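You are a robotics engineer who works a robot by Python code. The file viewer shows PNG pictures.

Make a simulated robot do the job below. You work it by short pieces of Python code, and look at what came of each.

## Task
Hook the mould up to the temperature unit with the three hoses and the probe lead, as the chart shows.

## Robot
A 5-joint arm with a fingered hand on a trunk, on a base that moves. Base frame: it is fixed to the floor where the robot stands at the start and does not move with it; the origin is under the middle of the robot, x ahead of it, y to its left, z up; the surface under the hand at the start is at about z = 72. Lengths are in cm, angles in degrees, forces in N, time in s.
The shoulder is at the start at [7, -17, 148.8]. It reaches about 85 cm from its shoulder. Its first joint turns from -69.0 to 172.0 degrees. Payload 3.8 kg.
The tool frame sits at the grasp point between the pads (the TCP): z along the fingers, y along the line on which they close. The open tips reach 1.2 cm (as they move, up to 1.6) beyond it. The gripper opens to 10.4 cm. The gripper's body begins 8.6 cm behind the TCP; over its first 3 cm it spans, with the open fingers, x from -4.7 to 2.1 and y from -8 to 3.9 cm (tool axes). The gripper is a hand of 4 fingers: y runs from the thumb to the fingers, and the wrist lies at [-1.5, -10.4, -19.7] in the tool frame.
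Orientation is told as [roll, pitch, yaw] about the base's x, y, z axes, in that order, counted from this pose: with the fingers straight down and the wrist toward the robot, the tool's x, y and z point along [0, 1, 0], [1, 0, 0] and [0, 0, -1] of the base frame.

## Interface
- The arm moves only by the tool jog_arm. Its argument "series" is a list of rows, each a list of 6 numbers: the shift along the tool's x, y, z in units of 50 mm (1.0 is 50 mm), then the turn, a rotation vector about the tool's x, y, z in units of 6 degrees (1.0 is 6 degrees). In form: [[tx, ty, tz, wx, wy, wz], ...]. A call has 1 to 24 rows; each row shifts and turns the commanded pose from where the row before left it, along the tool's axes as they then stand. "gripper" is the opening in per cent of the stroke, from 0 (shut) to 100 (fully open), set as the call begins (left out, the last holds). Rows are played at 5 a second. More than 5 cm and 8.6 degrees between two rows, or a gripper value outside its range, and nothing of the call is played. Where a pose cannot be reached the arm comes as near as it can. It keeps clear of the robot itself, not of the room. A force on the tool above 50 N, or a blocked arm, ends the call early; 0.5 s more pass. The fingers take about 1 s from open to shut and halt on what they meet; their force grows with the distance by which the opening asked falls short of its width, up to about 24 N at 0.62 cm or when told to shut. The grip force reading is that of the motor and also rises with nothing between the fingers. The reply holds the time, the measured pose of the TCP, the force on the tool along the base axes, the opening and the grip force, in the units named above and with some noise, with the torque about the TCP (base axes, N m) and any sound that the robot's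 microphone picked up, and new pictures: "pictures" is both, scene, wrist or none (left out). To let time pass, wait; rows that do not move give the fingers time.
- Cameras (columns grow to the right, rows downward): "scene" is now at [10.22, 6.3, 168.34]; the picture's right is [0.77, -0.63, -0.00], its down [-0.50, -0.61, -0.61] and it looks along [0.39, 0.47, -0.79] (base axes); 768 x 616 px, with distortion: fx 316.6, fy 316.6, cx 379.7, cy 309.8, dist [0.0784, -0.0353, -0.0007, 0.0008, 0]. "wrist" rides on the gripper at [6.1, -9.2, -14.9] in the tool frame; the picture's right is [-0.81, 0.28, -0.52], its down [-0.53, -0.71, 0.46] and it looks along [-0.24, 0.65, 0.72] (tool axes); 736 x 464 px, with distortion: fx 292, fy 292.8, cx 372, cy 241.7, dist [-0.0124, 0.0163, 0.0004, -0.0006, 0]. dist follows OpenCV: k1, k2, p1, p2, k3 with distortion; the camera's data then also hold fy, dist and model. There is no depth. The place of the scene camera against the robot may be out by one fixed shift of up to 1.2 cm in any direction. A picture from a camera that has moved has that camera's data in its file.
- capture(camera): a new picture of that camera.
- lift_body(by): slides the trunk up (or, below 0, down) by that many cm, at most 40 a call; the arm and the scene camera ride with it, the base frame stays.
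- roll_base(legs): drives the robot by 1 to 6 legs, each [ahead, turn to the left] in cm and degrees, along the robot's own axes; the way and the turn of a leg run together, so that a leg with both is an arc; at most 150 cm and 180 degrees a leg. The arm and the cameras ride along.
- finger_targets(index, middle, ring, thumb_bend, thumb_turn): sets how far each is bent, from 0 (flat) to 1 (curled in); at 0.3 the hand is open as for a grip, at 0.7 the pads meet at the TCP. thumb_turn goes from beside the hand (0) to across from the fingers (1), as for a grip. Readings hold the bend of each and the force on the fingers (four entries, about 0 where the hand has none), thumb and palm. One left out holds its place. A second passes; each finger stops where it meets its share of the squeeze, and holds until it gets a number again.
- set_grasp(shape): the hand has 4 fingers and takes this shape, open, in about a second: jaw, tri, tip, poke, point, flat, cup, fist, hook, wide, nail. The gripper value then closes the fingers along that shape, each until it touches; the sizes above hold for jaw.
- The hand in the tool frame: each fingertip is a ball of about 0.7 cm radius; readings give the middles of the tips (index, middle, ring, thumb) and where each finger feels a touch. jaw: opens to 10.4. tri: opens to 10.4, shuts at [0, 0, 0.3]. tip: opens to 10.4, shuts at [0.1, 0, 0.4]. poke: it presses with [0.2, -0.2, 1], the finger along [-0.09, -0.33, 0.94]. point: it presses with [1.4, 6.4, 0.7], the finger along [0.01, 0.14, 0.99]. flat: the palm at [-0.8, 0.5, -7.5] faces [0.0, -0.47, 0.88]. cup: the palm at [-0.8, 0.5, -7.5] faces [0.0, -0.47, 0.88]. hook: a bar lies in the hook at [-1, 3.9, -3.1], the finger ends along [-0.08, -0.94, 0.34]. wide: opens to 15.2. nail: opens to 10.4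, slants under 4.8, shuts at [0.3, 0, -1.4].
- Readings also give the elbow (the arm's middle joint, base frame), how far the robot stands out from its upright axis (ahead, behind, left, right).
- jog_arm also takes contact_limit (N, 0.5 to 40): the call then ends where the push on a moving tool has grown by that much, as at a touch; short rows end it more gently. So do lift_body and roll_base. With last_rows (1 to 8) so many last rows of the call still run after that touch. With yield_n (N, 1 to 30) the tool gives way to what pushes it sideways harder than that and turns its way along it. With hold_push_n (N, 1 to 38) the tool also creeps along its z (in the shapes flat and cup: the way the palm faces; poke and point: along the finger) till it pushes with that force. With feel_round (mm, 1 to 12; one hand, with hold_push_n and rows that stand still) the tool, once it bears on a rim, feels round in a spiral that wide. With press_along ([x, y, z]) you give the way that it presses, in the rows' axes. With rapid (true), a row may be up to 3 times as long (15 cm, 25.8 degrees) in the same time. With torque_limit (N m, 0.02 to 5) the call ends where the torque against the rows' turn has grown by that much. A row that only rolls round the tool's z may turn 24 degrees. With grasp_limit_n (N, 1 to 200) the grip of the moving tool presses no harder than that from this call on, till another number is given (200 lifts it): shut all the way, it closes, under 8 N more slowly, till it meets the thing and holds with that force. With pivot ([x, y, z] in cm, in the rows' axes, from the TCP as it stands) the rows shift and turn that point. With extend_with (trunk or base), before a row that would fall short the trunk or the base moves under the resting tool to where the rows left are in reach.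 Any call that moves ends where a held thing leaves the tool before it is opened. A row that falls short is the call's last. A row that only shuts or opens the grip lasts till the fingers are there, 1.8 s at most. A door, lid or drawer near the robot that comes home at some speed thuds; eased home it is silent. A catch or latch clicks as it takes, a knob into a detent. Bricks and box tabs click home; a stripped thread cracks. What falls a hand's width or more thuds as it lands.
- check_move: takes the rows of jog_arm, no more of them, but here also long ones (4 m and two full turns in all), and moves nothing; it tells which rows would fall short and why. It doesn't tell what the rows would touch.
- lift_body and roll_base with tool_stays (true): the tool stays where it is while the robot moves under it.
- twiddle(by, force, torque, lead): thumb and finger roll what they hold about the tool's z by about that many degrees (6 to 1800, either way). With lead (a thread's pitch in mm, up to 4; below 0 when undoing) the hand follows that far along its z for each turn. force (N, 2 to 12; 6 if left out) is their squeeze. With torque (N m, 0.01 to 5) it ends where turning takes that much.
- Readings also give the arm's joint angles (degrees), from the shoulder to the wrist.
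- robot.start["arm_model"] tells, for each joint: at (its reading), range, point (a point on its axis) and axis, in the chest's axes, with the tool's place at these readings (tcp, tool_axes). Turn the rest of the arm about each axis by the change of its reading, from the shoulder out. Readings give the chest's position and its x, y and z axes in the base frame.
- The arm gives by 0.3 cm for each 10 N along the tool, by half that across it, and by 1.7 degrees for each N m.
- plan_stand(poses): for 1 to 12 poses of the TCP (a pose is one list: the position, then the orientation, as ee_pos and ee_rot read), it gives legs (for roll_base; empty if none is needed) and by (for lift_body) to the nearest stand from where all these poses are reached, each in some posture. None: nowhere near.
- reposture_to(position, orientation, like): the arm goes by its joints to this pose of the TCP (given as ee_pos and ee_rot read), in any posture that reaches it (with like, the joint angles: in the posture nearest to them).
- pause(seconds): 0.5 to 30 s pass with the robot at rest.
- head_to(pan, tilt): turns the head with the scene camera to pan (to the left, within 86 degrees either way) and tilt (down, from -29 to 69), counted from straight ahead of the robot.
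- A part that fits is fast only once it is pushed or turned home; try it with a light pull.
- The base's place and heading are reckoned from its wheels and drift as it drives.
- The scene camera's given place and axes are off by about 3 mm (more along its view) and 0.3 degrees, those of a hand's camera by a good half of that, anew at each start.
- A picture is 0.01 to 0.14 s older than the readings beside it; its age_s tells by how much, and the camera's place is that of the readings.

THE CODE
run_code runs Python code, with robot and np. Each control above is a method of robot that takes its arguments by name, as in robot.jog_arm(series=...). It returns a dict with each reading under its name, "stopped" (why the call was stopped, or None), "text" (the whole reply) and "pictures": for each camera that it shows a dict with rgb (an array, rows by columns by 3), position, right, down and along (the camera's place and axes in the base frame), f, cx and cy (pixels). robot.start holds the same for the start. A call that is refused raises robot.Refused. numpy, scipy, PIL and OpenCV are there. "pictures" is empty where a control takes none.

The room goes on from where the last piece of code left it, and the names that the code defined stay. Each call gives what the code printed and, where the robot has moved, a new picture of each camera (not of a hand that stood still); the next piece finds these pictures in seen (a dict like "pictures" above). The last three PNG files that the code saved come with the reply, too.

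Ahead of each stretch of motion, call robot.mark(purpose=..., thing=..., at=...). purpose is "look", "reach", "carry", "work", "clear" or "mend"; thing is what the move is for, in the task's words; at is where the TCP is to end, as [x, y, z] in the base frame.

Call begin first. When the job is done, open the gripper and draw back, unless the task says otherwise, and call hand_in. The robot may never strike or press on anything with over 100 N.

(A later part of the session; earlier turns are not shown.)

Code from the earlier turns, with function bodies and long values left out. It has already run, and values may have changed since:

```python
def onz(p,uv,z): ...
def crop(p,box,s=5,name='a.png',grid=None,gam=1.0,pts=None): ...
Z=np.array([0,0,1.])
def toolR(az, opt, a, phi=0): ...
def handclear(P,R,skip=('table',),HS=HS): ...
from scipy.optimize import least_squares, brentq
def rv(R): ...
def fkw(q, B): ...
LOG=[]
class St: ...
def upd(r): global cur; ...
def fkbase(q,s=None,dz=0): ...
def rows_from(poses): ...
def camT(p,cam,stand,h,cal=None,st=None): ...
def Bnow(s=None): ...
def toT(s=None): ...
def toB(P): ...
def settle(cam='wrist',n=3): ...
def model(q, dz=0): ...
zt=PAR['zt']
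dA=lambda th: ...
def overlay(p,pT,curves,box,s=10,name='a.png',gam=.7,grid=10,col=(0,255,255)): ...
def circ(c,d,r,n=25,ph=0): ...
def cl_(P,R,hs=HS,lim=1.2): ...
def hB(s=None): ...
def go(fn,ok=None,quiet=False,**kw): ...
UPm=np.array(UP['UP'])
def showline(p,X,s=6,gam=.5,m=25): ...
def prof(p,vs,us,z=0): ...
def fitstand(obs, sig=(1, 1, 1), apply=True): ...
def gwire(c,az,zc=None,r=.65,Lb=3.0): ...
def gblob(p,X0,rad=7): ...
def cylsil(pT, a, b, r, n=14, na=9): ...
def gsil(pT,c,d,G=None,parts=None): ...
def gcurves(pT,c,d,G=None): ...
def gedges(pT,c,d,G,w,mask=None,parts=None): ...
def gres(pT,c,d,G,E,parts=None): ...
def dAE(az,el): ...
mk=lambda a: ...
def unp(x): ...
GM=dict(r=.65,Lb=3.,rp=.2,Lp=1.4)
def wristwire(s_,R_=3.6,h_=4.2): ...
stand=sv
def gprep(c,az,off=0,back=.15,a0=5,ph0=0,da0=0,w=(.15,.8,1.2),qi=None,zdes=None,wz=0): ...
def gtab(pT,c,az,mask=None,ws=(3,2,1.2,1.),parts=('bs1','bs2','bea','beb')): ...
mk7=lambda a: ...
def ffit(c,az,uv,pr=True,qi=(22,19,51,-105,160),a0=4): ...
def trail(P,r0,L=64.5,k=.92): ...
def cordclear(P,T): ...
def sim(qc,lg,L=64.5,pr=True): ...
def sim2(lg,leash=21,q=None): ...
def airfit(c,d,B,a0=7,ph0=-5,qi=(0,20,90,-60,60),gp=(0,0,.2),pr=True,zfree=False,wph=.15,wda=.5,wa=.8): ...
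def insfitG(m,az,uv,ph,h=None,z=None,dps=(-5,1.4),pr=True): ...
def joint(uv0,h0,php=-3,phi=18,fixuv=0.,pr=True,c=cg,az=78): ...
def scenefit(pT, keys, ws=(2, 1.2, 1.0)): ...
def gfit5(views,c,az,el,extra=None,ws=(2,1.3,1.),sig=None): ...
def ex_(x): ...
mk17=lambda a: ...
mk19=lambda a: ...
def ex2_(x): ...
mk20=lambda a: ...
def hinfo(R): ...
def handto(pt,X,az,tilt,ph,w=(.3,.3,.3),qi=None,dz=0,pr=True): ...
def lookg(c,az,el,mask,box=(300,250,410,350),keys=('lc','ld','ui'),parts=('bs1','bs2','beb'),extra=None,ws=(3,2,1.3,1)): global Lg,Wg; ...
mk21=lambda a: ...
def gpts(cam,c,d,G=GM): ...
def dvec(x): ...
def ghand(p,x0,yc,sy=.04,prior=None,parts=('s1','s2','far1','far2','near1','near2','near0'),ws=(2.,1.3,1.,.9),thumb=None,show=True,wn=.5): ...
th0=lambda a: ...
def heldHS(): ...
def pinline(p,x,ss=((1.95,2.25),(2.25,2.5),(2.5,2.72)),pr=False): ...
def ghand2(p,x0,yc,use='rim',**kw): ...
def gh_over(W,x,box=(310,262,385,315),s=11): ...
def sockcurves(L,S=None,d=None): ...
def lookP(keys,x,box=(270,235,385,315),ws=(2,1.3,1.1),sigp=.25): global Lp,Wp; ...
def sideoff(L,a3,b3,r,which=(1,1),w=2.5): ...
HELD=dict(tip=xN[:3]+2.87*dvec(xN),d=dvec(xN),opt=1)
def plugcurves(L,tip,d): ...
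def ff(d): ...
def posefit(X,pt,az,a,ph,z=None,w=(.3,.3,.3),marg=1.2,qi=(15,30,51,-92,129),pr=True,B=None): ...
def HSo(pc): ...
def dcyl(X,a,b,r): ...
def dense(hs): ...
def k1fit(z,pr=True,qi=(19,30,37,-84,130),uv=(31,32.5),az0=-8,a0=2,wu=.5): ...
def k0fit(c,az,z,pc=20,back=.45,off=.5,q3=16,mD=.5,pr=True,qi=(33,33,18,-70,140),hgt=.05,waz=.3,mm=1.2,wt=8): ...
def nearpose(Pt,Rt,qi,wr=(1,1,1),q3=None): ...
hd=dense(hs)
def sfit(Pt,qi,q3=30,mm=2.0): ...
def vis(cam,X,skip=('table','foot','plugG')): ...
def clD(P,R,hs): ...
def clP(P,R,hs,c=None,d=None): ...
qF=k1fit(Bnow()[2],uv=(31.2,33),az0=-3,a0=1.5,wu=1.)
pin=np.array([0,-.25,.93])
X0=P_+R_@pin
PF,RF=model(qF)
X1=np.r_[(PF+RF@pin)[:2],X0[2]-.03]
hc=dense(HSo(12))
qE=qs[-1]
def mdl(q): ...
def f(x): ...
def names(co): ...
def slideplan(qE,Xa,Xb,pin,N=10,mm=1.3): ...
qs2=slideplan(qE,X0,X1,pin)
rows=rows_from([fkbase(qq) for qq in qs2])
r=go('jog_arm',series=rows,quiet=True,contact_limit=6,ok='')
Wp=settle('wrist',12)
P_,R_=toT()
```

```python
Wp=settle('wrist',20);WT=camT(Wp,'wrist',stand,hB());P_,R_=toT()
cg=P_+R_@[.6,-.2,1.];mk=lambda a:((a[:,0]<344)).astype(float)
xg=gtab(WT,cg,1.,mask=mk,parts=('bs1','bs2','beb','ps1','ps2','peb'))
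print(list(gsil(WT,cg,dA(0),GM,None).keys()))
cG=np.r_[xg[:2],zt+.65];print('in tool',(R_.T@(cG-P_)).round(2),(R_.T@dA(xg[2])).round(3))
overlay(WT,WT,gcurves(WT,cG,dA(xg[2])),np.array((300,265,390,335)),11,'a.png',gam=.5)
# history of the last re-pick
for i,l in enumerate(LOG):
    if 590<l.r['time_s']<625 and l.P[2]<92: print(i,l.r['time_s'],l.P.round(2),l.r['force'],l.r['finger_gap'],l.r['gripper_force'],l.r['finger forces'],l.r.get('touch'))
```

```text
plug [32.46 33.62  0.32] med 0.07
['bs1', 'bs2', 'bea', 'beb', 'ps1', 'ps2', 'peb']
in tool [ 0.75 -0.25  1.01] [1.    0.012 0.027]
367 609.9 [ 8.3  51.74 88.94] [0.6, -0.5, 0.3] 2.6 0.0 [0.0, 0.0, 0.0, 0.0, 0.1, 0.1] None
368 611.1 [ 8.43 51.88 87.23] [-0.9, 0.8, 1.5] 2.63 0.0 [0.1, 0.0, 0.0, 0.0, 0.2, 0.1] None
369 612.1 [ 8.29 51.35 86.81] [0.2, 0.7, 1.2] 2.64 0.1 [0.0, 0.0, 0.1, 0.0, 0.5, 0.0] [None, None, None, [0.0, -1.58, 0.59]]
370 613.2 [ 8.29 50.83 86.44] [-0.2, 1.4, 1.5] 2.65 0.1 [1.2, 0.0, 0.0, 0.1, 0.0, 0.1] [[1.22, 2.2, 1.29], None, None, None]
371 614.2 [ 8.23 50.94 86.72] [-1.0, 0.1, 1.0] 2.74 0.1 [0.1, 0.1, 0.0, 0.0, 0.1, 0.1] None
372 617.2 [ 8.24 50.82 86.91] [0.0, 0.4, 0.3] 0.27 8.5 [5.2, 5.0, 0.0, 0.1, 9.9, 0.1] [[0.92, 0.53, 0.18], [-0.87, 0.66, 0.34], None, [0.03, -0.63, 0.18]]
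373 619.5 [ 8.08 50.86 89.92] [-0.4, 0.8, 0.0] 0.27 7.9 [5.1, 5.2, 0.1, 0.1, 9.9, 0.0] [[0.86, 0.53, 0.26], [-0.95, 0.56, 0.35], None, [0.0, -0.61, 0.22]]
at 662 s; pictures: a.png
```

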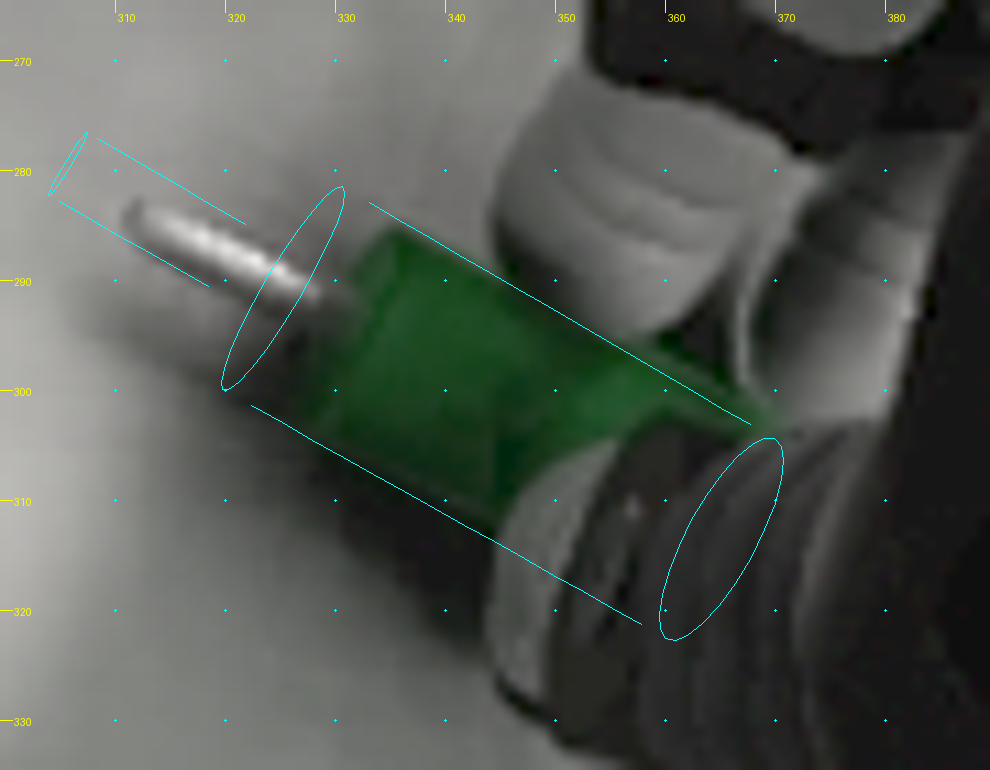

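```python
for i,l in enumerate(LOG):
    if 345<=i<367: print(i,l.r['time_s'],l.P.round(2),l.r['ee_rot'],l.r['force'],l.r['finger_gap'],l.r['gripper_force'],l.r['finger forces'],l.r.get('touch'))
```

```text
345 545.4 [25.87 56.59 90.17] [12.8, 28.8, -77.5] [3.6, -0.7, -3.3] 0.67 13.9 [8.3, 8.7, 0.1, 0.0, 12.0, 0.1] [[0.86, 0.84, 0.65], [-0.59, 0.61, 0.5], None, [-0.1, -0.87, 0.49]]
346 549.6 [24.84 54.5  94.28] [8.8, 23.7, -79.9] [0.1, 0.1, 0.0] 2.5 0.0 [0.0, 0.1, 0.0, 0.0, 0.0, 0.1] None
347 552.3 [ 30.42  64.13 126.13] [44.3, 38.0, -56.1] [-1.1, 0.3, 0.5] 3.58 0.0 [0.1, 0.1, 0.0, 0.1, 0.0, 0.1] None
348 560.9 [ 72.63  11.54 126.27] [44.2, 38.0, -86.7] [0.0, 0.4, -0.3] 3.58 0.0 [0.1, 0.0, 0.0, 0.0, 0.0, 0.0] None
349 564.3 [ 58.37 -13.36  93.72] [7.0, 2.0, -146.7] [-0.3, 0.1, 0.3] 3.58 0.0 [0.0, 0.0, 0.0, 0.1, 0.0, 0.0] None
350 567.2 [68.65 -7.66 93.76] [7.0, 2.0, -146.7] [-0.1, -0.2, 0.5] 3.58 0.0 [0.0, 0.0, 0.0, 0.0, 0.0, 0.0] None
351 568.6 [68.7  -7.52 95.69] [5.4, 0.3, -147.9] [-0.2, 0.6, 0.7] 3.58 0.0 [0.1, 0.1, 0.1, 0.0, 0.0, 0.1] None
352 569.9 [68.86 -7.51 89.27] [5.4, 0.4, -147.9] [0.1, -0.6, 0.4] 3.58 0.1 [0.0, 0.0, 0.0, 0.0, 0.0, 0.0] None
353 572.4 [68.7  -7.4  86.35] [5.4, 0.2, -148.0] [-0.2, 0.9, 0.9] 3.63 0.1 [0.0, 0.3, 0.1, 0.0, 0.0, 0.0] None
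354 575.7 [68.69 -7.39 86.36] [5.4, 0.3, -148.0] [-0.6, -0.2, 0.9] 0.76 6.5 [3.1, 2.9, 0.0, 0.0, 5.8, 0.0] [[0.95, 0.57, 0.55], [-0.75, 0.36, 0.48], None, [-0.1, -0.83, 0.47]]
355 577.3 [68.76 -7.42 86.23] [5.3, 0.5, -147.8] [-0.7, 0.4, 8.8] 0.88 1.1 [1.2, 7.0, 0.1, 0.0, 2.8, 0.1] [[0.87, 0.49, 0.51], [-1.17, 0.59, 0.87], None, [-0.08, -0.95, 0.52]]
356 578.6 [68.78 -7.41 86.24] [5.3, 0.6, -147.8] [-0.8, 0.8, 6.7] 0.69 6.3 [3.8, 7.5, 0.0, 0.1, 8.0, 0.0] [[0.86, 0.46, 0.6], [-1.11, 0.46, 0.82], None, [-0.06, -0.79, 0.55]]
357 579.6 [68.69 -7.4  88.52] [5.3, 0.4, -147.9] [-0.7, -0.4, 0.0] 0.62 6.7 [3.1, 3.2, 0.1, 0.0, 6.2, 0.1] [[0.89, 0.45, 0.6], [-0.78, 0.4, 0.46], None, [-0.1, -0.78, 0.49]]
358 581.2 [68.55 -7.56 96.73] [5.4, 0.5, -147.9] [-1.0, -0.7, 0.1] 0.68 6.8 [3.0, 3.5, 0.0, 0.0, 6.4, 0.0] [[0.89, 0.5, 0.6], [-0.81, 0.36, 0.5], None, [-0.06, -0.8, 0.52]]
359 584.2 [63.17 32.11 98.86] [-6.2, 24.5, -139.1] [-0.4, -1.2, 0.3] 0.68 6.9 [3.1, 3.5, 0.1, 0.0, 6.3, 0.0] [[0.91, 0.46, 0.6], [-0.78, 0.41, 0.55], None, [-0.06, -0.77, 0.5]]
360 587.2 [ 66.47  39.94 138.23] [88.3, 70.3, -35.9] [0.1, 0.2, -1.0] 0.68 6.6 [2.6, 3.2, 0.1, 0.0, 5.6, 0.0] [[0.91, 0.51, 0.62], [-0.9, 0.42, 0.57], None, [-0.14, -0.87, 0.51]]
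361 589.1 [ 66.29  39.74 138.01] [88.3, 70.4, -35.9] [-0.2, 0.1, -0.1] 0.68 3.5 [1.5, 2.6, 0.0, 0.0, 4.0, 0.0] [[0.9, 0.35, 0.49], [-0.83, 0.5, 0.56], None, [-0.1, -0.87, 0.43]]
362 592.7 [ 14.98  32.37 138.17] [88.4, 70.2, -8.4] [0.1, -0.5, 0.3] 0.79 3.1 [0.9, 2.1, 0.0, 0.1, 2.7, 0.1] [[0.87, 0.49, 0.64], [-0.81, 0.38, 0.59], None, [-0.09, -0.74, 0.43]]
363 597.8 [ 23.88  10.54 117.81] [36.2, 15.5, -26.8] [-1.0, 0.8, 0.6] 3.17 0.1 [0.1, 0.1, 0.1, 0.0, 0.0, 0.1] None
364 604.7 [  1.53  63.95 117.92] [36.4, 15.6, -11.5] [0.0, -0.6, -0.5] 3.17 0.0 [0.1, 0.0, 0.0, 0.0, 0.1, 0.1] None
365 606.4 [  8.3   52.18 109.82] [5.3, -0.3, -2.5] [0.0, -0.4, -0.8] 2.64 0.1 [0.0, 0.0, 0.1, 0.1, 0.0, 0.1] None
366 609.0 [ 8.29 52.2  92.08] [5.6, -0.5, -2.9] [-0.6, 0.0, 0.8] 2.6 0.1 [0.0, 0.1, 0.0, 0.0, 0.0, 0.1] None
at 662 s; pictures: none, as the robot has not moved
```

```python
def setH(c,a,yaw=0):
    global HELD
    d=np.array([np.cos(np.radians(a)),np.tan(np.radians(yaw)),np.sin(np.radians(a))]);d/=np.linalg.norm(d);HELD=dict(tip=np.array(c)+2.87*d,d=d,opt=1)
B=Bnow()
for a_h in(0,1.5,4):
    setH((.5,0,.4),a_h);print('a',a_h)
    for uv in[B[:2],B[:2]+4*dA(52)[:2],B[:2]+8*dA(52)[:2]]:
        xx=insfitG(UPm,1.58,uv,0,dps=(-4,1.4))
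    xx=insfitG(UPm,1.58,B[:2],0,z=B[2],dps=(-4,1.4))
    xx=insfitG(UPm,1.58,B[:2]+5*dA(52)[:2],0,z=B[2],dps=(-4,1.4))
```

```text
a 0
[-31.5  40.3] z 146.9 h 80.0 [([36.0, 16.0, 37.0, -104.0, 155.0], 4), ([45.0, 21.0, 18.0, -91.0, 150.0], 7)] cost 1.2 {'unit': (0.6, [-1.5, -7.2, -15.3])}
[-29.1  43.5] z 147.7 h 72.6 [([23.0, 10.0, 62.0, -107.0, 155.0], 14), ([31.0, 14.0, 46.0, -101.0, 151.0], 11)] cost 4.0 {'unit': (0.6, [-1.5, -7.2, -15.3])}
[-26.6  46.7] z 147.8 h 70.7 [([14.0, 9.0, 76.0, -109.0, 156.0], 17), ([23.0, 13.0, 61.0, -107.0, 152.0], 12)] cost 9.4 {'unit': (0.4, [6.2, -9.4, -15.4])}
[-31.5  40.3] z 145.8 h 74.7 [([31.0, 13.0, 50.0, -106.0, 154.0], 11), ([40.0, 17.0, 33.0, -97.0, 149.0], 11)] cost 3.4 {'unit': (0.6, [-1.5, -7.2, -15.3])}
[-28.5  44.3] z 145.8 h 64.5 [([17.0, 5.0, 77.0, -103.0, 151.0], 27), ([26.0, 9.0, 63.0, -102.0, 148.0], 22)] cost 9.2 {'unit': (0.1, [6.2, -9.4, -15.4])}
a 1.5
[-31.5  40.3] z 147.3 h 81.7 [([35.0, 17.0, 37.0, -104.0, 157.0], 3), ([44.0, 22.0, 18.0, -91.0, 151.0], 6)] cost 0.6 {'unit': (1.0, [0.4, 0.8, -9.0])}
[-29.1  43.5] z 147.8 h 88.3 [([33.0, 20.0, 30.0, -110.0, 159.0], -10), ([39.0, 25.0, 17.0, -98.0, 154.0], -6)] cost 6.9 {'unit': (1.0, [0.4, 0.8, -9.0])}
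[-26.6  46.7] z 147.9 h 93.2 [([32.0, 21.0, 23.0, -114.0, 160.0], -21), ([36.0, 26.0, 14.0, -104.0, 155.0], -17)] cost 21.3 {'unit': (1.0, [0.4, 0.8, -9.0])}
[-31.5  40.3] z 145.8 h 75.7 [([30.0, 14.0, 52.0, -106.0, 155.0], 11), ([38.0, 18.0, 36.0, -98.0, 151.0], 11)] cost 3.2 {'unit': (0.7, [6.2, -9.4, -15.4])}
[-28.5  44.3] z 145.8 h 66.1 [([16.0, 6.0, 79.0, -103.0, 153.0], 26), ([24.0, 10.0, 64.0, -103.0, 150.0], 21)] cost 7.9 {'unit': (0.2, [6.2, -9.4, -15.4])}
a 4
[-31.5  40.3] z 147.6 h 85.2 [([34.0, 20.0, 35.0, -104.0, 159.0], 0), ([42.0, 24.0, 18.0, -91.0, 154.0], 4)] cost 0.3 {'unit': (1.4, [1.1, 3.8, -4.0])}
[-29.1  43.5] z 147.8 h 91.3 [([32.0, 22.0, 29.0, -110.0, 161.0], -12), ([38.0, 27.0, 16.0, -99.0, 156.0], -8)] cost 7.9 {'unit': (1.4, [1.1, 3.8, -4.0])}
[-26.6  46.7] z 147.9 h 95.8 [([31.0, 23.0, 22.0, -114.0, 162.0], -23), ([35.0, 28.0, 14.0, -104.0, 157.0], -19)] cost 22.6 {'unit': (1.4, [1.1, 3.8, -4.0])}
[-31.5  40.3] z 145.8 h 76.9 [([27.0, 14.0, 57.0, -106.0, 158.0], 12), ([35.0, 18.0, 41.0, -99.0, 153.0], 11)] cost 3.1 {'unit': (0.7, [6.2, -9.4, -15.4])}
[-28.5  44.3] z 145.8 h 68.6 [([14.0, 8.0, 81.0, -104.0, 157.0], 26), ([22.0, 12.0, 67.0, -103.0, 153.0], 20)] cost 6.3 {'unit': (0.3, [6.2, -9.4, -15.4])}
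at 662 s; pictures: none, as the robot has not moved
```

```python
P_,R_=toT();Rw=toolR(0.6,1,2.0,-.2)
def tgt(Pt,Rw,qi,wr=(1,1,.4)):
    return least_squares(lambda q:np.r_[30*(model(q)[0]-Pt),np.array(wr)*np.degrees(rv(model(q)[1]@Rw.T))],qi).x
qa_=tgt(P_+[-.22,.22,-.3],Rw,cur.q);qb_=tgt(P_+[-.25,.24,-.56],Rw,qa_);qc_=tgt(P_+[-.25,.24,-.78],Rw,qb_)
print(qc_.round(1),model(qc_)[0].round(2),hinfo(model(qc_)[1]))
robot.mark(purpose='reach',thing='free green probe plug, pads onto its axis',at=[float(v) for v in toB(model(qb_)[0])])
r=go('jog_arm',series=rows_from([fkbase(x) for x in(cur.q,qa_,qb_,qc_)])+[[0]*6],gripper=16,contact_limit=12,quiet=True,ok='')
Wp=settle('wrist',16);WT=camT(Wp,'wrist',stand,hB());P_,R_=toT();print(P_.round(2),hinfo(R_),r['force'],r['finger_gap'],r['gripper_force'],r['finger forces'],r.get('touch'),r['fingertips'])
cG=P_+R_@[.5,0,.4];cG[2]=zt+.65
overlay(WT,WT,gcurves(WT,cG,dA(.5)),np.array((300,255,390,335)),11,'a.png',gam=.5)
```

```text
[ 14.4  31.2  47.7 -87.4 127.6] [31.43 33.62 85.97] [ 0.6  2.  -0.2]
[31.42 33.69 86.14] [ 0.6  2.1 -0.2] [0.1, -2.1, 10.6] 1.87 0.0 [1.4, 2.3, 0.0, 0.1, 7.3, 0.1] [[0.4, 1.48, 1.06], [-1.3, 1.18, 1.1], None, [0.23, -1.81, 1.14]] [[0.8, 1.33, 0.37], [-0.79, 1.41, 0.36], [-2.55, -0.58, -6.29], [-0.01, -1.63, 0.24]]
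at 664 s; pictures: scene, wrist, a.png
```

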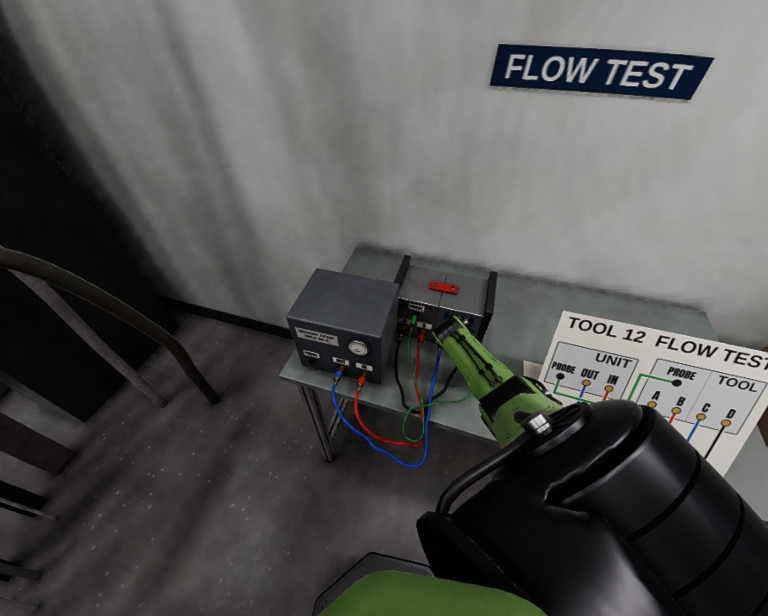

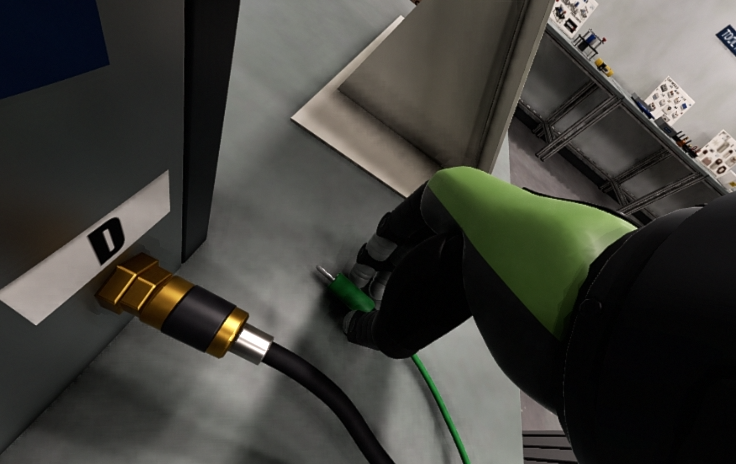

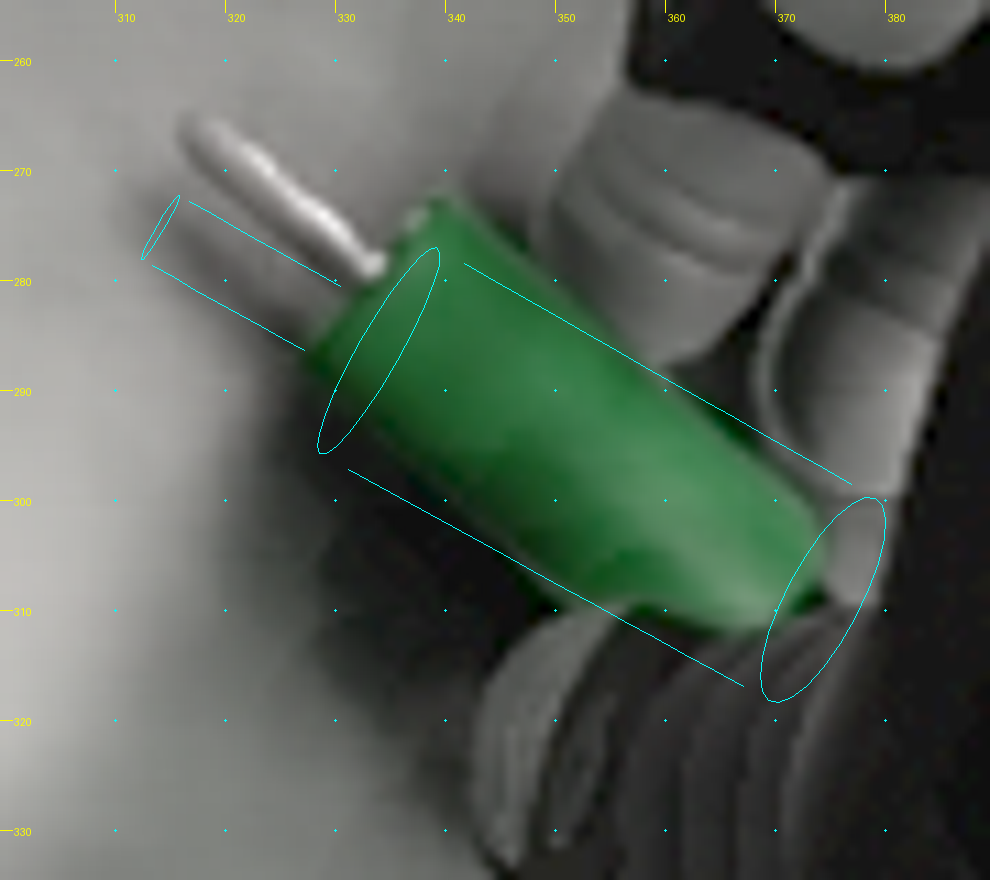

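```python
mk=lambda a:((a[:,0]<350)|(a[:,1]<300)).astype(float)
xg=gtab(WT,P_+R_@[.75,0,.4],-13.,mask=mk,parts=('bs1','bs2','beb','ps1','ps2','peb'),ws=(2,1.3,1))
cG=np.r_[xg[:2],zt+.65];print('in tool',(R_.T@(cG-P_)).round(2),(R_.T@dA(xg[2])).round(3))
overlay(WT,WT,gcurves(WT,cG,dA(xg[2]))+[circ(cG-1.5*dA(xg[2]),dA(xg[2]),.65)],np.array((300,255,390,335)),11,'a.png',gam=.5)
```

```text
plug [ 32.16  33.66 -13.3 ] med 0.08
in tool [0.72 0.03 0.41] [0.97  0.24  0.037]
at 664 s; pictures: a.png
```

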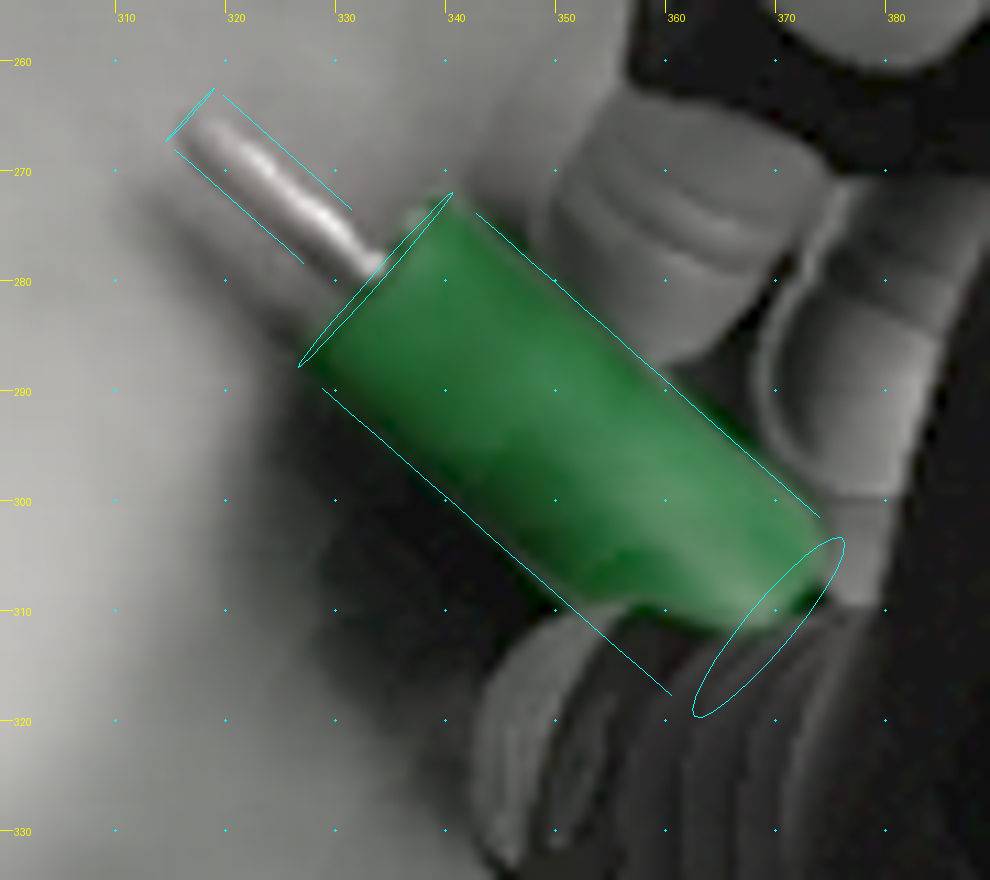

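```python
P_,R_=toT();Rw=toolR(0.3,1,2.2,-.2)
qa_=tgt(P_+[.1,0,.33],Rw,cur.q);qb_=tgt(P_+[.4,-.05,.33],Rw,qa_);qc_=tgt(P_+[.42,-.05,.0],Rw,qb_)
print(qc_.round(1),model(qc_)[0].round(2),hinfo(model(qc_)[1]),cl_(*model(qc_),hd,2))
r=go('jog_arm',series=rows_from([fkbase(x) for x in(cur.q,qa_,qb_,qc_)])+[[0]*6],contact_limit=14,quiet=True,ok='')
Wp=settle('wrist',16);WT=camT(Wp,'wrist',stand,hB());P_,R_=toT();print(P_.round(2),hinfo(R_),r['force'],r['finger_gap'],r['gripper_force'],r['finger forces'],r.get('touch'),r['fingertips'])
xg=gtab(WT,cG,-13.,mask=mk,parts=('bs1','bs2','beb','ps1','ps2','peb'),ws=(3,2,1.3,1))
cG=np.r_[xg[:2],zt+.65];print('in tool',(R_.T@(cG-P_)).round(2),(R_.T@dA(xg[2])).round(3))
overlay(WT,WT,gcurves(WT,cG,dA(xg[2]))+[circ(cG-1.5*dA(xg[2]),dA(xg[2]),.65)],np.array((300,255,390,335)),11,'a.png',gam=.5)
```

```text
[ 15.7  31.5  46.  -86.9 127.2] [31.84 33.64 86.14] [ 0.2  2.2 -0. ] {'mould': (1.9, [6.7, -10.2, -16.4]), 'table': (-0.1, [-0.9, 1.7, 0.4]), 'plugD': (1.5, [0.0, -4.2, -5.0]), 'hoseD': (1.1, [0.0, -4.0, -4.4])}
[31.9  33.68 86.1 ] [0.6 2.1 0. ] [-0.8, -0.1, 9.6] 1.89 3.6 [7.0, 0.5, 0.1, 0.0, 3.2, 0.0] [[0.5, 1.36, 1.13], [-1.34, 0.95, 1.06], None, [0.29, -1.64, 1.01]] [[0.84, 1.18, 0.26], [-0.88, 1.16, 0.33], [-2.48, -0.72, -6.07], [0.03, -1.5, 0.16]]
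plug [ 31.94  33.79 -14.85] med 0.05
in tool [ 0.03 -0.11  0.34] [0.963 0.266 0.035]
at 665 s; pictures: scene, wrist, a.png
```

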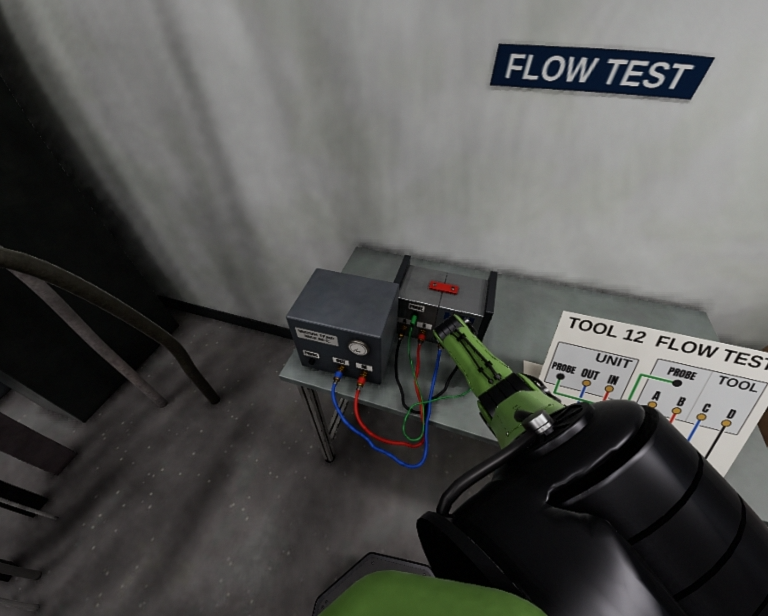

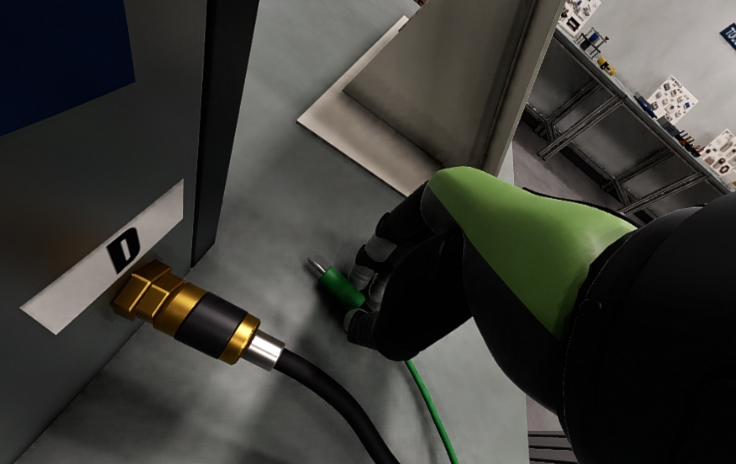

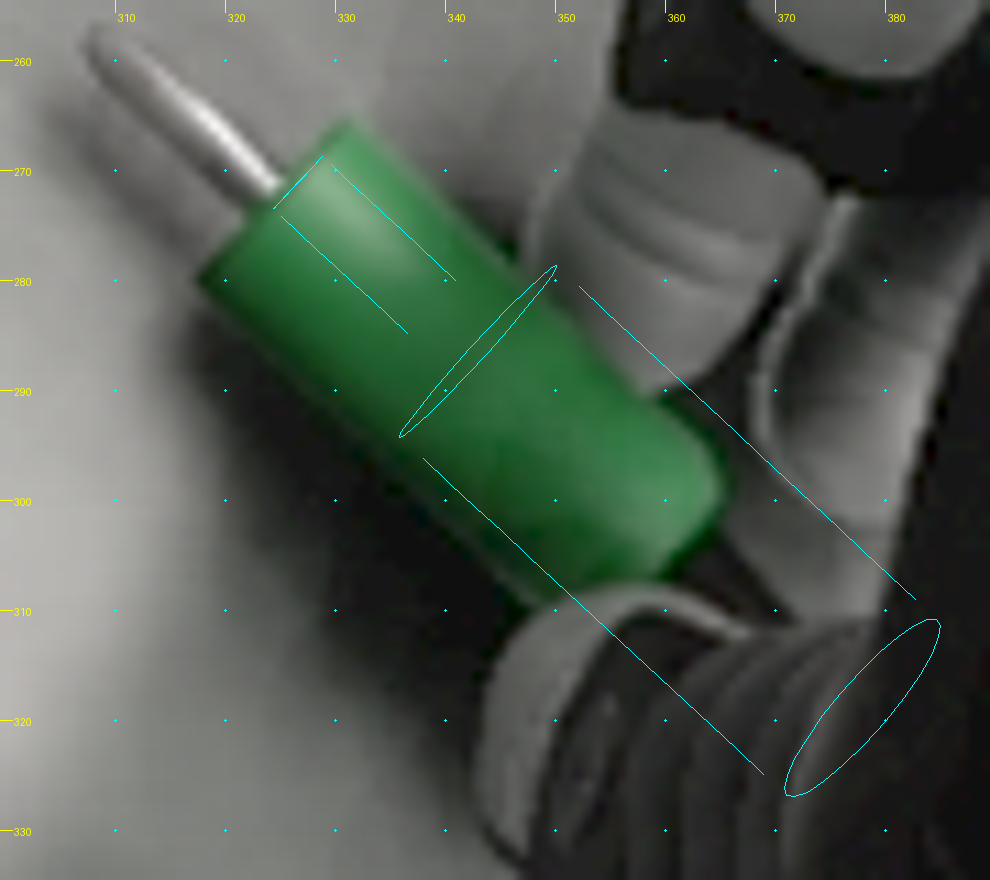

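```python
xg=gtab(WT,P_+R_@[1.45,.25,.4],-15.,mask=lambda a:((a[:,0]<346)).astype(float),parts=('bs1','bs2','beb','ps1','ps2','peb'),ws=(3,2,1.3,1))
cG=np.r_[xg[:2],zt+.65];print('in tool',(R_.T@(cG-P_)).round(2),(R_.T@dA(xg[2])).round(3))
def over(cG,azp,h,back=.4,a0=2.5,az0=0,qi=None,mm=1.0):
    X=cG-back*dA(azp)
    def f(q):
        p,R=model(q);a_,t_=np.degrees(np.arctan2(R[1,0],R[0,0])),np.degrees(np.arcsin(R[2,0]));ph=np.degrees(np.arctan2(R[:,2]@np.cross(Z,dA(a_)),-R[2,2]))
        return np.r_[30*((p+R@[0,0,.37])[:2]-X[:2]),30*(p[2]-zt-h),.15*(a_-az0),1.2*(t_-a0),1.5*ph,15*max(0,mm-handclear(p,R,('table','foot','plugD','hoseD'),hd))]
    q=least_squares(f,cur.q if qi is None else qi).x;p,R=model(q);print(q.round(1),p.round(2),hinfo(R),'D %.2f'%clD(p,R,hd),{k:float(v[0]) for k,v in cl_(p,R,hd,2.5).items() if k not in('plugD','hoseD')});return q
qb_=over(cG,xg[2],1.45)
qa_=tgt(P_+[0,0,.45],R_,cur.q)
overlay(WT,WT,gcurves(WT,cG,dA(xg[2]))+[circ(cG-1.5*dA(xg[2]),dA(xg[2]),.65)],np.array((300,250,390,330)),11,'a.png',gam=.5)
```

```text
plug [ 33.38  33.59 -11.71] med 0.14
in tool [1.47 0.1  0.39] [0.976 0.213 0.036]
[ 18.6  31.9  41.9 -85.9 127.4] [32.97 33.67 86.56] [-1.6  2.5  0.3] D 0.91 {'mould': 1.1, 'table': 0.3}
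at 665 s; pictures: a.png
```

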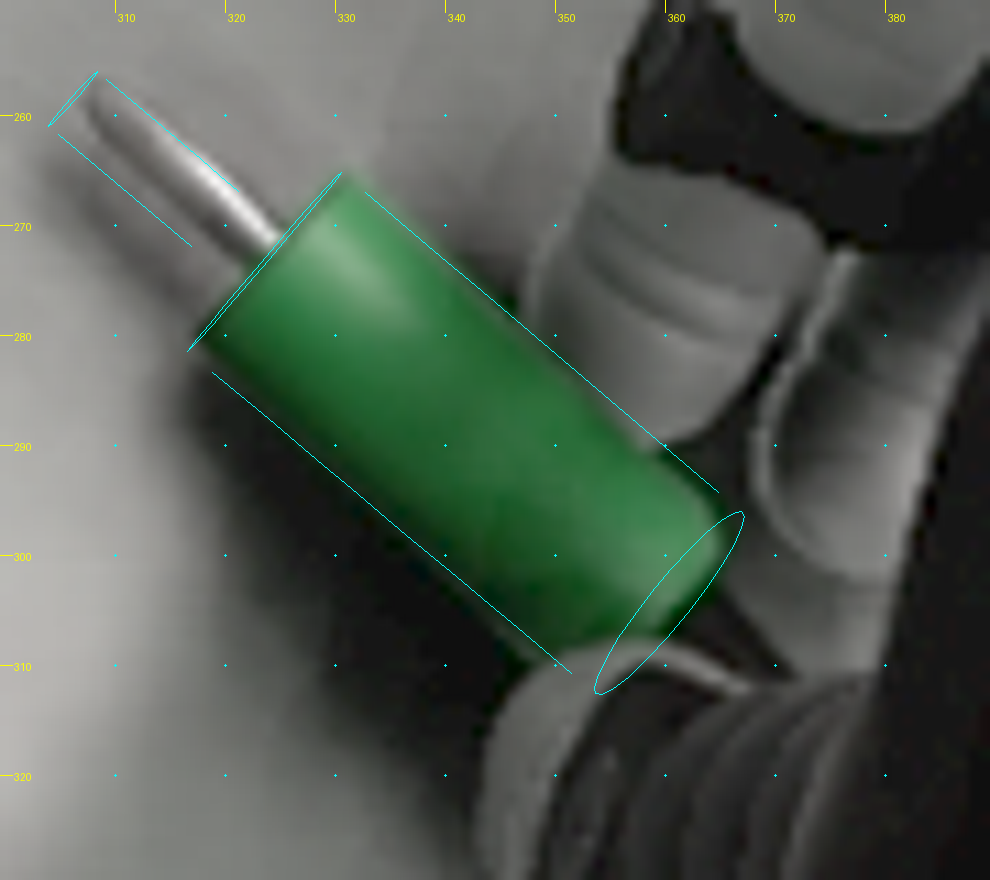

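```python
qb_=over(cG,xg[2],1.45+.25);qa_=tgt(P_+[0,0,.62],R_,cur.q)
robot.mark(purpose='mend',thing='free green probe plug, which crept forward between the open fingers',at=[float(v) for v in toB(model(qb_)[0])])
rows=rows_from([fkbase(x) for x in(cur.q,qa_,qa_,(qa_+qb_)/2,qb_)])
r=go('jog_arm',series=rows+[[0]*6],gripper=23,contact_limit=14,quiet=True,ok='')
Wp=settle('wrist',16);WT=camT(Wp,'wrist',stand,hB());P_,R_=toT();print(P_.round(2),hinfo(R_),r['force'],r['finger_gap'],r['gripper_force'],r['finger forces'],r.get('touch'),r['fingertips'])
overlay(WT,WT,gcurves(WT,cG,dA(xg[2]))+[circ(cG-1.5*dA(xg[2]),dA(xg[2]),.65)],np.array((295,250,390,335)),11,'a.png',gam=.5)
```

```text
[ 17.8  32.   43.6 -86.6 127. ] [32.97 33.67 86.81] [-0.8  2.5  0.1] D 0.99 {'mould': 1.3, 'table': 0.6}
[32.9  33.61 86.51] [-1.1  2.4  0.2] [-0.5, 0.2, 0.7] 2.37 0.0 [0.0, 0.0, 0.0, 0.0, 0.0, 0.0] None [[0.98, 1.91, 0.42], [-0.82, 1.91, 0.31], [-2.55, -0.73, -5.56], [0.0, -1.85, 0.32]]
at 667 s; pictures: scene, wrist, a.png
```

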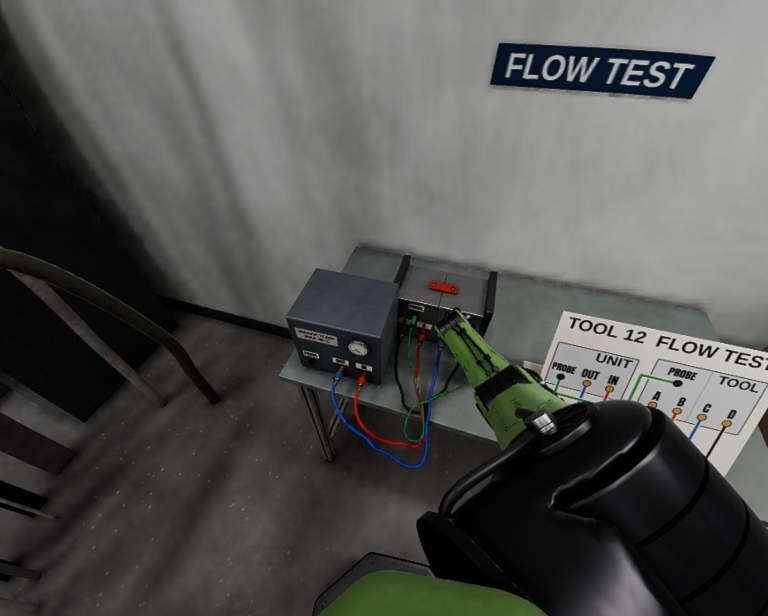

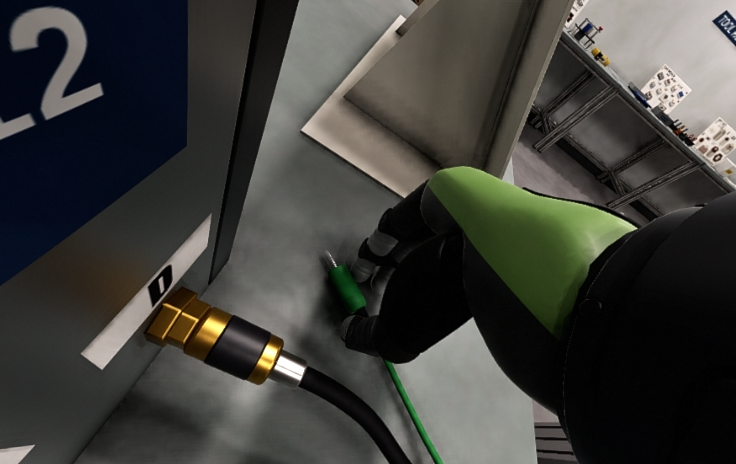

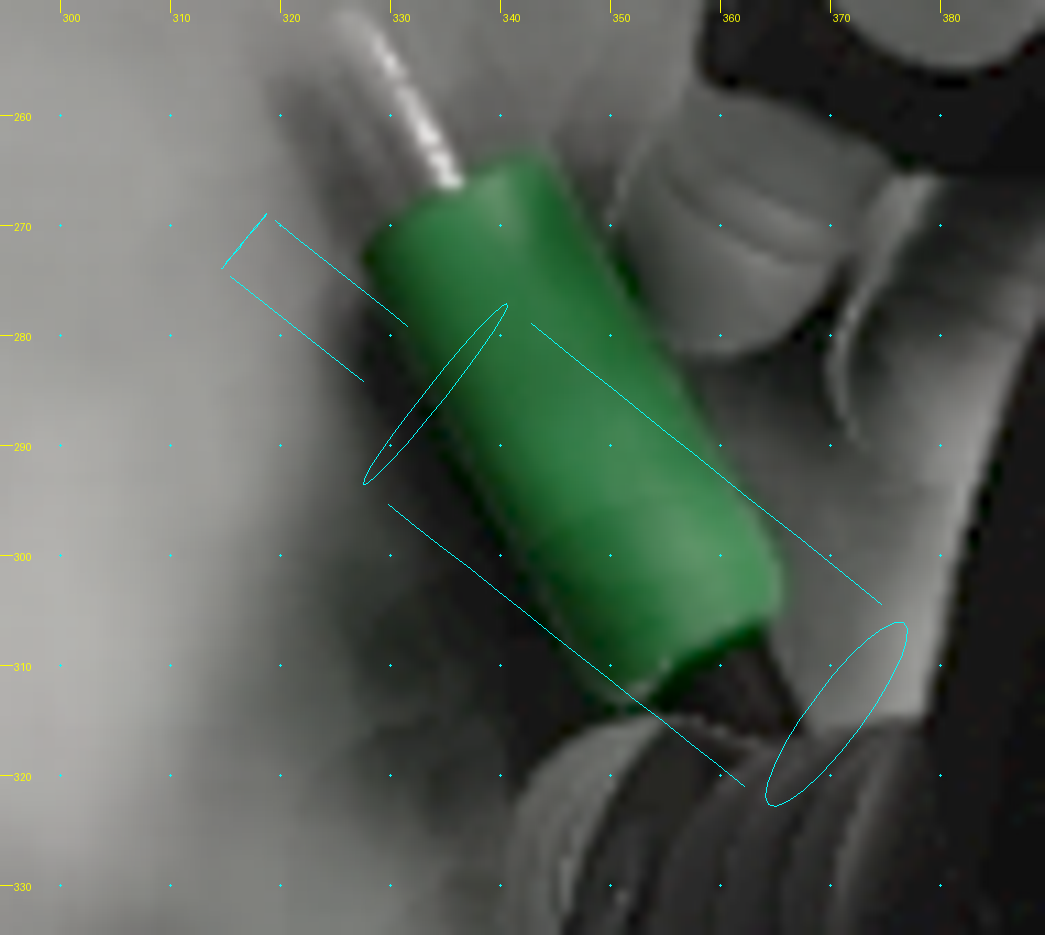

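```python
xg=gtab(WT,P_+R_@[1.0,.65,.75],-37.,mask=lambda a:((a[:,1]<305)).astype(float),parts=('bs1','bs2','beb'),ws=(4,3,2,1.3,1))
cG=np.r_[xg[:2],zt+.65];print('in tool',(R_.T@(cG-P_)).round(2),(R_.T@dA(xg[2])).round(3))
overlay(WT,WT,gcurves(WT,cG,dA(xg[2]))+[circ(cG-1.5*dA(xg[2]),dA(xg[2]),.65)],np.array((295,240,390,335)),10,'a.png',gam=.5)
print([onz(WT,x,zt+.22).round(1) for x in[(388,363),(403,394),(420,427),(438,460)]])
zT=Bnow()[2]
for azh in(-35,-25,-18,-10,-3):
    k0fit(cG,azh,zT,pc=23,back=.1,off=0,q3=18,hgt=0.,waz=1.5,mm=1.0,qi=cur.q+[5,0,-10,0,-azh*.8],mD=.4)
```

```text
plug [ 33.99  33.06 -37.72] med 0.06
in tool [1.07 0.53 0.79] [0.802 0.597 0.031]
[array([29.7, 36.1, 85.3]), array([28.2, 37.4, 85.3]), array([26.7, 38.7, 85.3]), array([25.2, 39.9, 85.3])]
z 145.84 q [ 32.  31.  18. -80. 158.] [-34.7  14.7   4.1] TCP [33.81 33.15 86.54] arm 3.8 D 1.55 {'mould': 1.2, 'plateR': 1.2} tip heights [1.18 0.72 1.24] cost 6.4
z 145.84 q [ 26.  31.  29. -83. 150.] [-24.9  12.5   2.4] TCP [33.82 33.12 86.46] arm 4.6 D 1.36 {'mould': 1.0, 'plateR': 2.3} tip heights [1.1  0.71 1.12] cost 3.3
z 145.84 q [ 23.  31.  35. -84. 144.] [-17.9  10.7   1.8] TCP [33.83 33.1  86.42] arm 5.2 D 1.29 {'mould': 1.0} tip heights [1.04 0.71 1.06] cost 2.2
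z 145.84 q [ 20.  32.  39. -84. 137.] [-10.    8.    1.2] TCP [33.84 33.08 86.37] arm 5.7 D 1.27 {'mould': 1.0} tip heights [0.95 0.7  0.99] cost 1.2
z 145.84 q [ 18.  32.  41. -83. 130.] [-3.   5.2  0.9] TCP [33.86 33.06 86.32] arm 6.0 D 1.27 {'mould': 1.0} tip heights [0.87 0.7  0.93] cost 0.6
at 667 s; pictures: a.png
```

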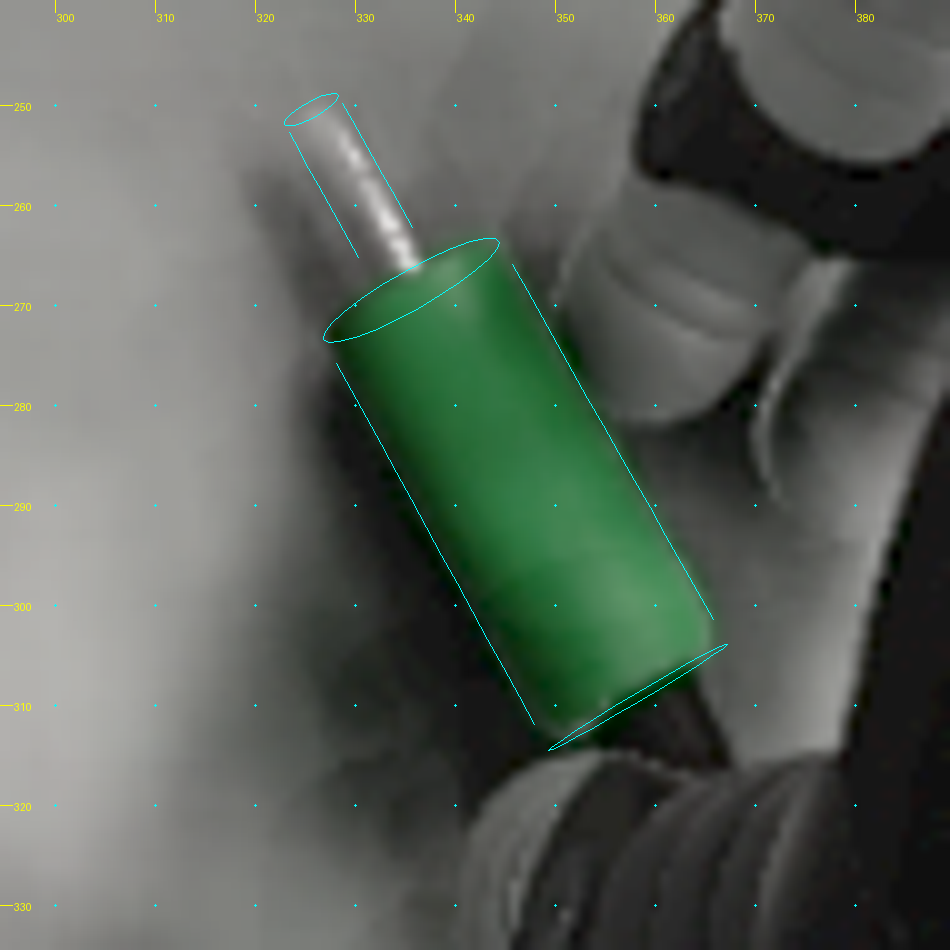

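```python
qK=k0fit(cG,-19,zT,pc=27,back=.05,off=0,q3=18,hgt=-.06,waz=1.5,mm=1.1,qi=cur.q+[5,0,-10,0,15],mD=.4);PK_,RK_=model(qK);P_,R_=toT()
qm=least_squares(lambda q:np.r_[20*(model(q)[0]-((P_+PK_)/2+[-.1,.05,.3])),.3*(q-(cur.q+qK)/2)],cur.q).x
qn=least_squares(lambda q:np.r_[20*(model(q)[0]-(PK_+[-.1,.03,.3])),.3*(q-(cur.q*.12+qK*.88))],qK).x
h27=dense(HSo(27))
for qq in(cur.q,(cur.q+qm)/2,qm,(qm+qn)/2,qn,qK):
    Pq,Rq=model(qq);print(qq.round(1),Pq.round(2),hinfo(Rq),'D %.2f'%clD(Pq,Rq,h27),clP(Pq,Rq,h27,cG,dA(xg[2])),{k:float(v[0]) for k,v in cl_(Pq,Rq,h27,2.5).items() if k not in('plugD','hoseD')})
rows=rows_from([fkbase(x) for x in(cur.q,(cur.q+qm)/2,qm,(qm+qn)/2,qn,qK)]);tt=robot.check_move(series=rows)['text'].split('\n')[0];print(tt);assert 'every row' in tt
assert min(handclear(*model(qq),('table','foot','plugD','hoseD'),h27) for qq in(qm,qn,qK))>.85
r=go('jog_arm',series=rows+[[0]*6],gripper=27,contact_limit=6,quiet=True,ok='')
Wp=settle('wrist',16);WT=camT(Wp,'wrist',stand,hB());P_,R_=toT();print(P_.round(2),hinfo(R_),r['force'],r['finger_gap'],r['gripper_force'],r['finger forces'],r.get('touch'),r['fingertips'])
overlay(WT,WT,gcurves(WT,cG,dA(xg[2]))+[circ(cG-1.5*dA(xg[2]),dA(xg[2]),.65)],np.array((305,250,400,340)),10,'a.png',gam=.5);print('in tool',(R_.T@(cG-P_)).round(2),(R_.T@dA(xg[2])).round(3))
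```

```text
z 145.84 q [ 23.  31.  35. -84. 146.] [-18.9  11.5   2.1] TCP [33.87 33.09 86.39] arm 5.2 D 1.20 {'mould': 1.1} tip heights [1.02 0.66 1.03] cost 1.8
[ 18.1  31.8  42.8 -86.  127.3] [32.9  33.61 86.51] [-1.1  2.4  0.2] D 0.75 [0.07 1.11 0.6 ] {'mould': 1.1, 'table': 0.3}
[ 19.4  31.7  40.8 -86.2 131.8] [33.11 33.51 86.62] [-5.8  4.4  0.2] D 0.79 [0.21 1.1  0.56] {'mould': 1.1, 'table': 0.3}
[ 20.7  31.6  38.9 -86.4 136.4] [33.28 33.4  86.75] [-10.5   6.4   0.2] D 0.93 [0.39 1.12 0.58] {'mould': 1.0, 'table': 0.4}
[ 21.5  31.6  37.3 -85.8 139.9] [33.54 33.26 86.71] [-13.8   8.3   0.7] D 1.08 [0.42 1.05 0.63] {'mould': 1.1, 'table': 0.3}
[ 22.3  31.6  35.7 -85.2 143.4] [33.77 33.12 86.69] [-17.1  10.2   1.3] D 1.24 [0.48 1.   0.7 ] {'mould': 1.1, 'table': 0.3}
[ 22.6  31.4  34.7 -84.  145.6] [33.87 33.09 86.39] [-18.9  11.5   2.1] D 1.20 [0.41 0.93 0.69] {'mould': 1.1, 'table': -0.1}
every row is in reach
[33.95 32.96 86.42] [-18.9  11.7   2.1] [1.3, -0.5, 2.9] 2.9 0.1 [0.0, 3.2, 0.1, 0.0, 0.1, 0.1] [None, [-1.32, 1.92, 1.11], None, None] [[0.87, 2.11, 0.41], [-0.9, 2.1, 0.3], [-2.55, -0.73, -5.56], [0.04, -2.14, 0.3]]
in tool [-0.13 -0.08  0.65] [0.927 0.329 0.181]
at 668 s; pictures: scene, wrist, a.png
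```

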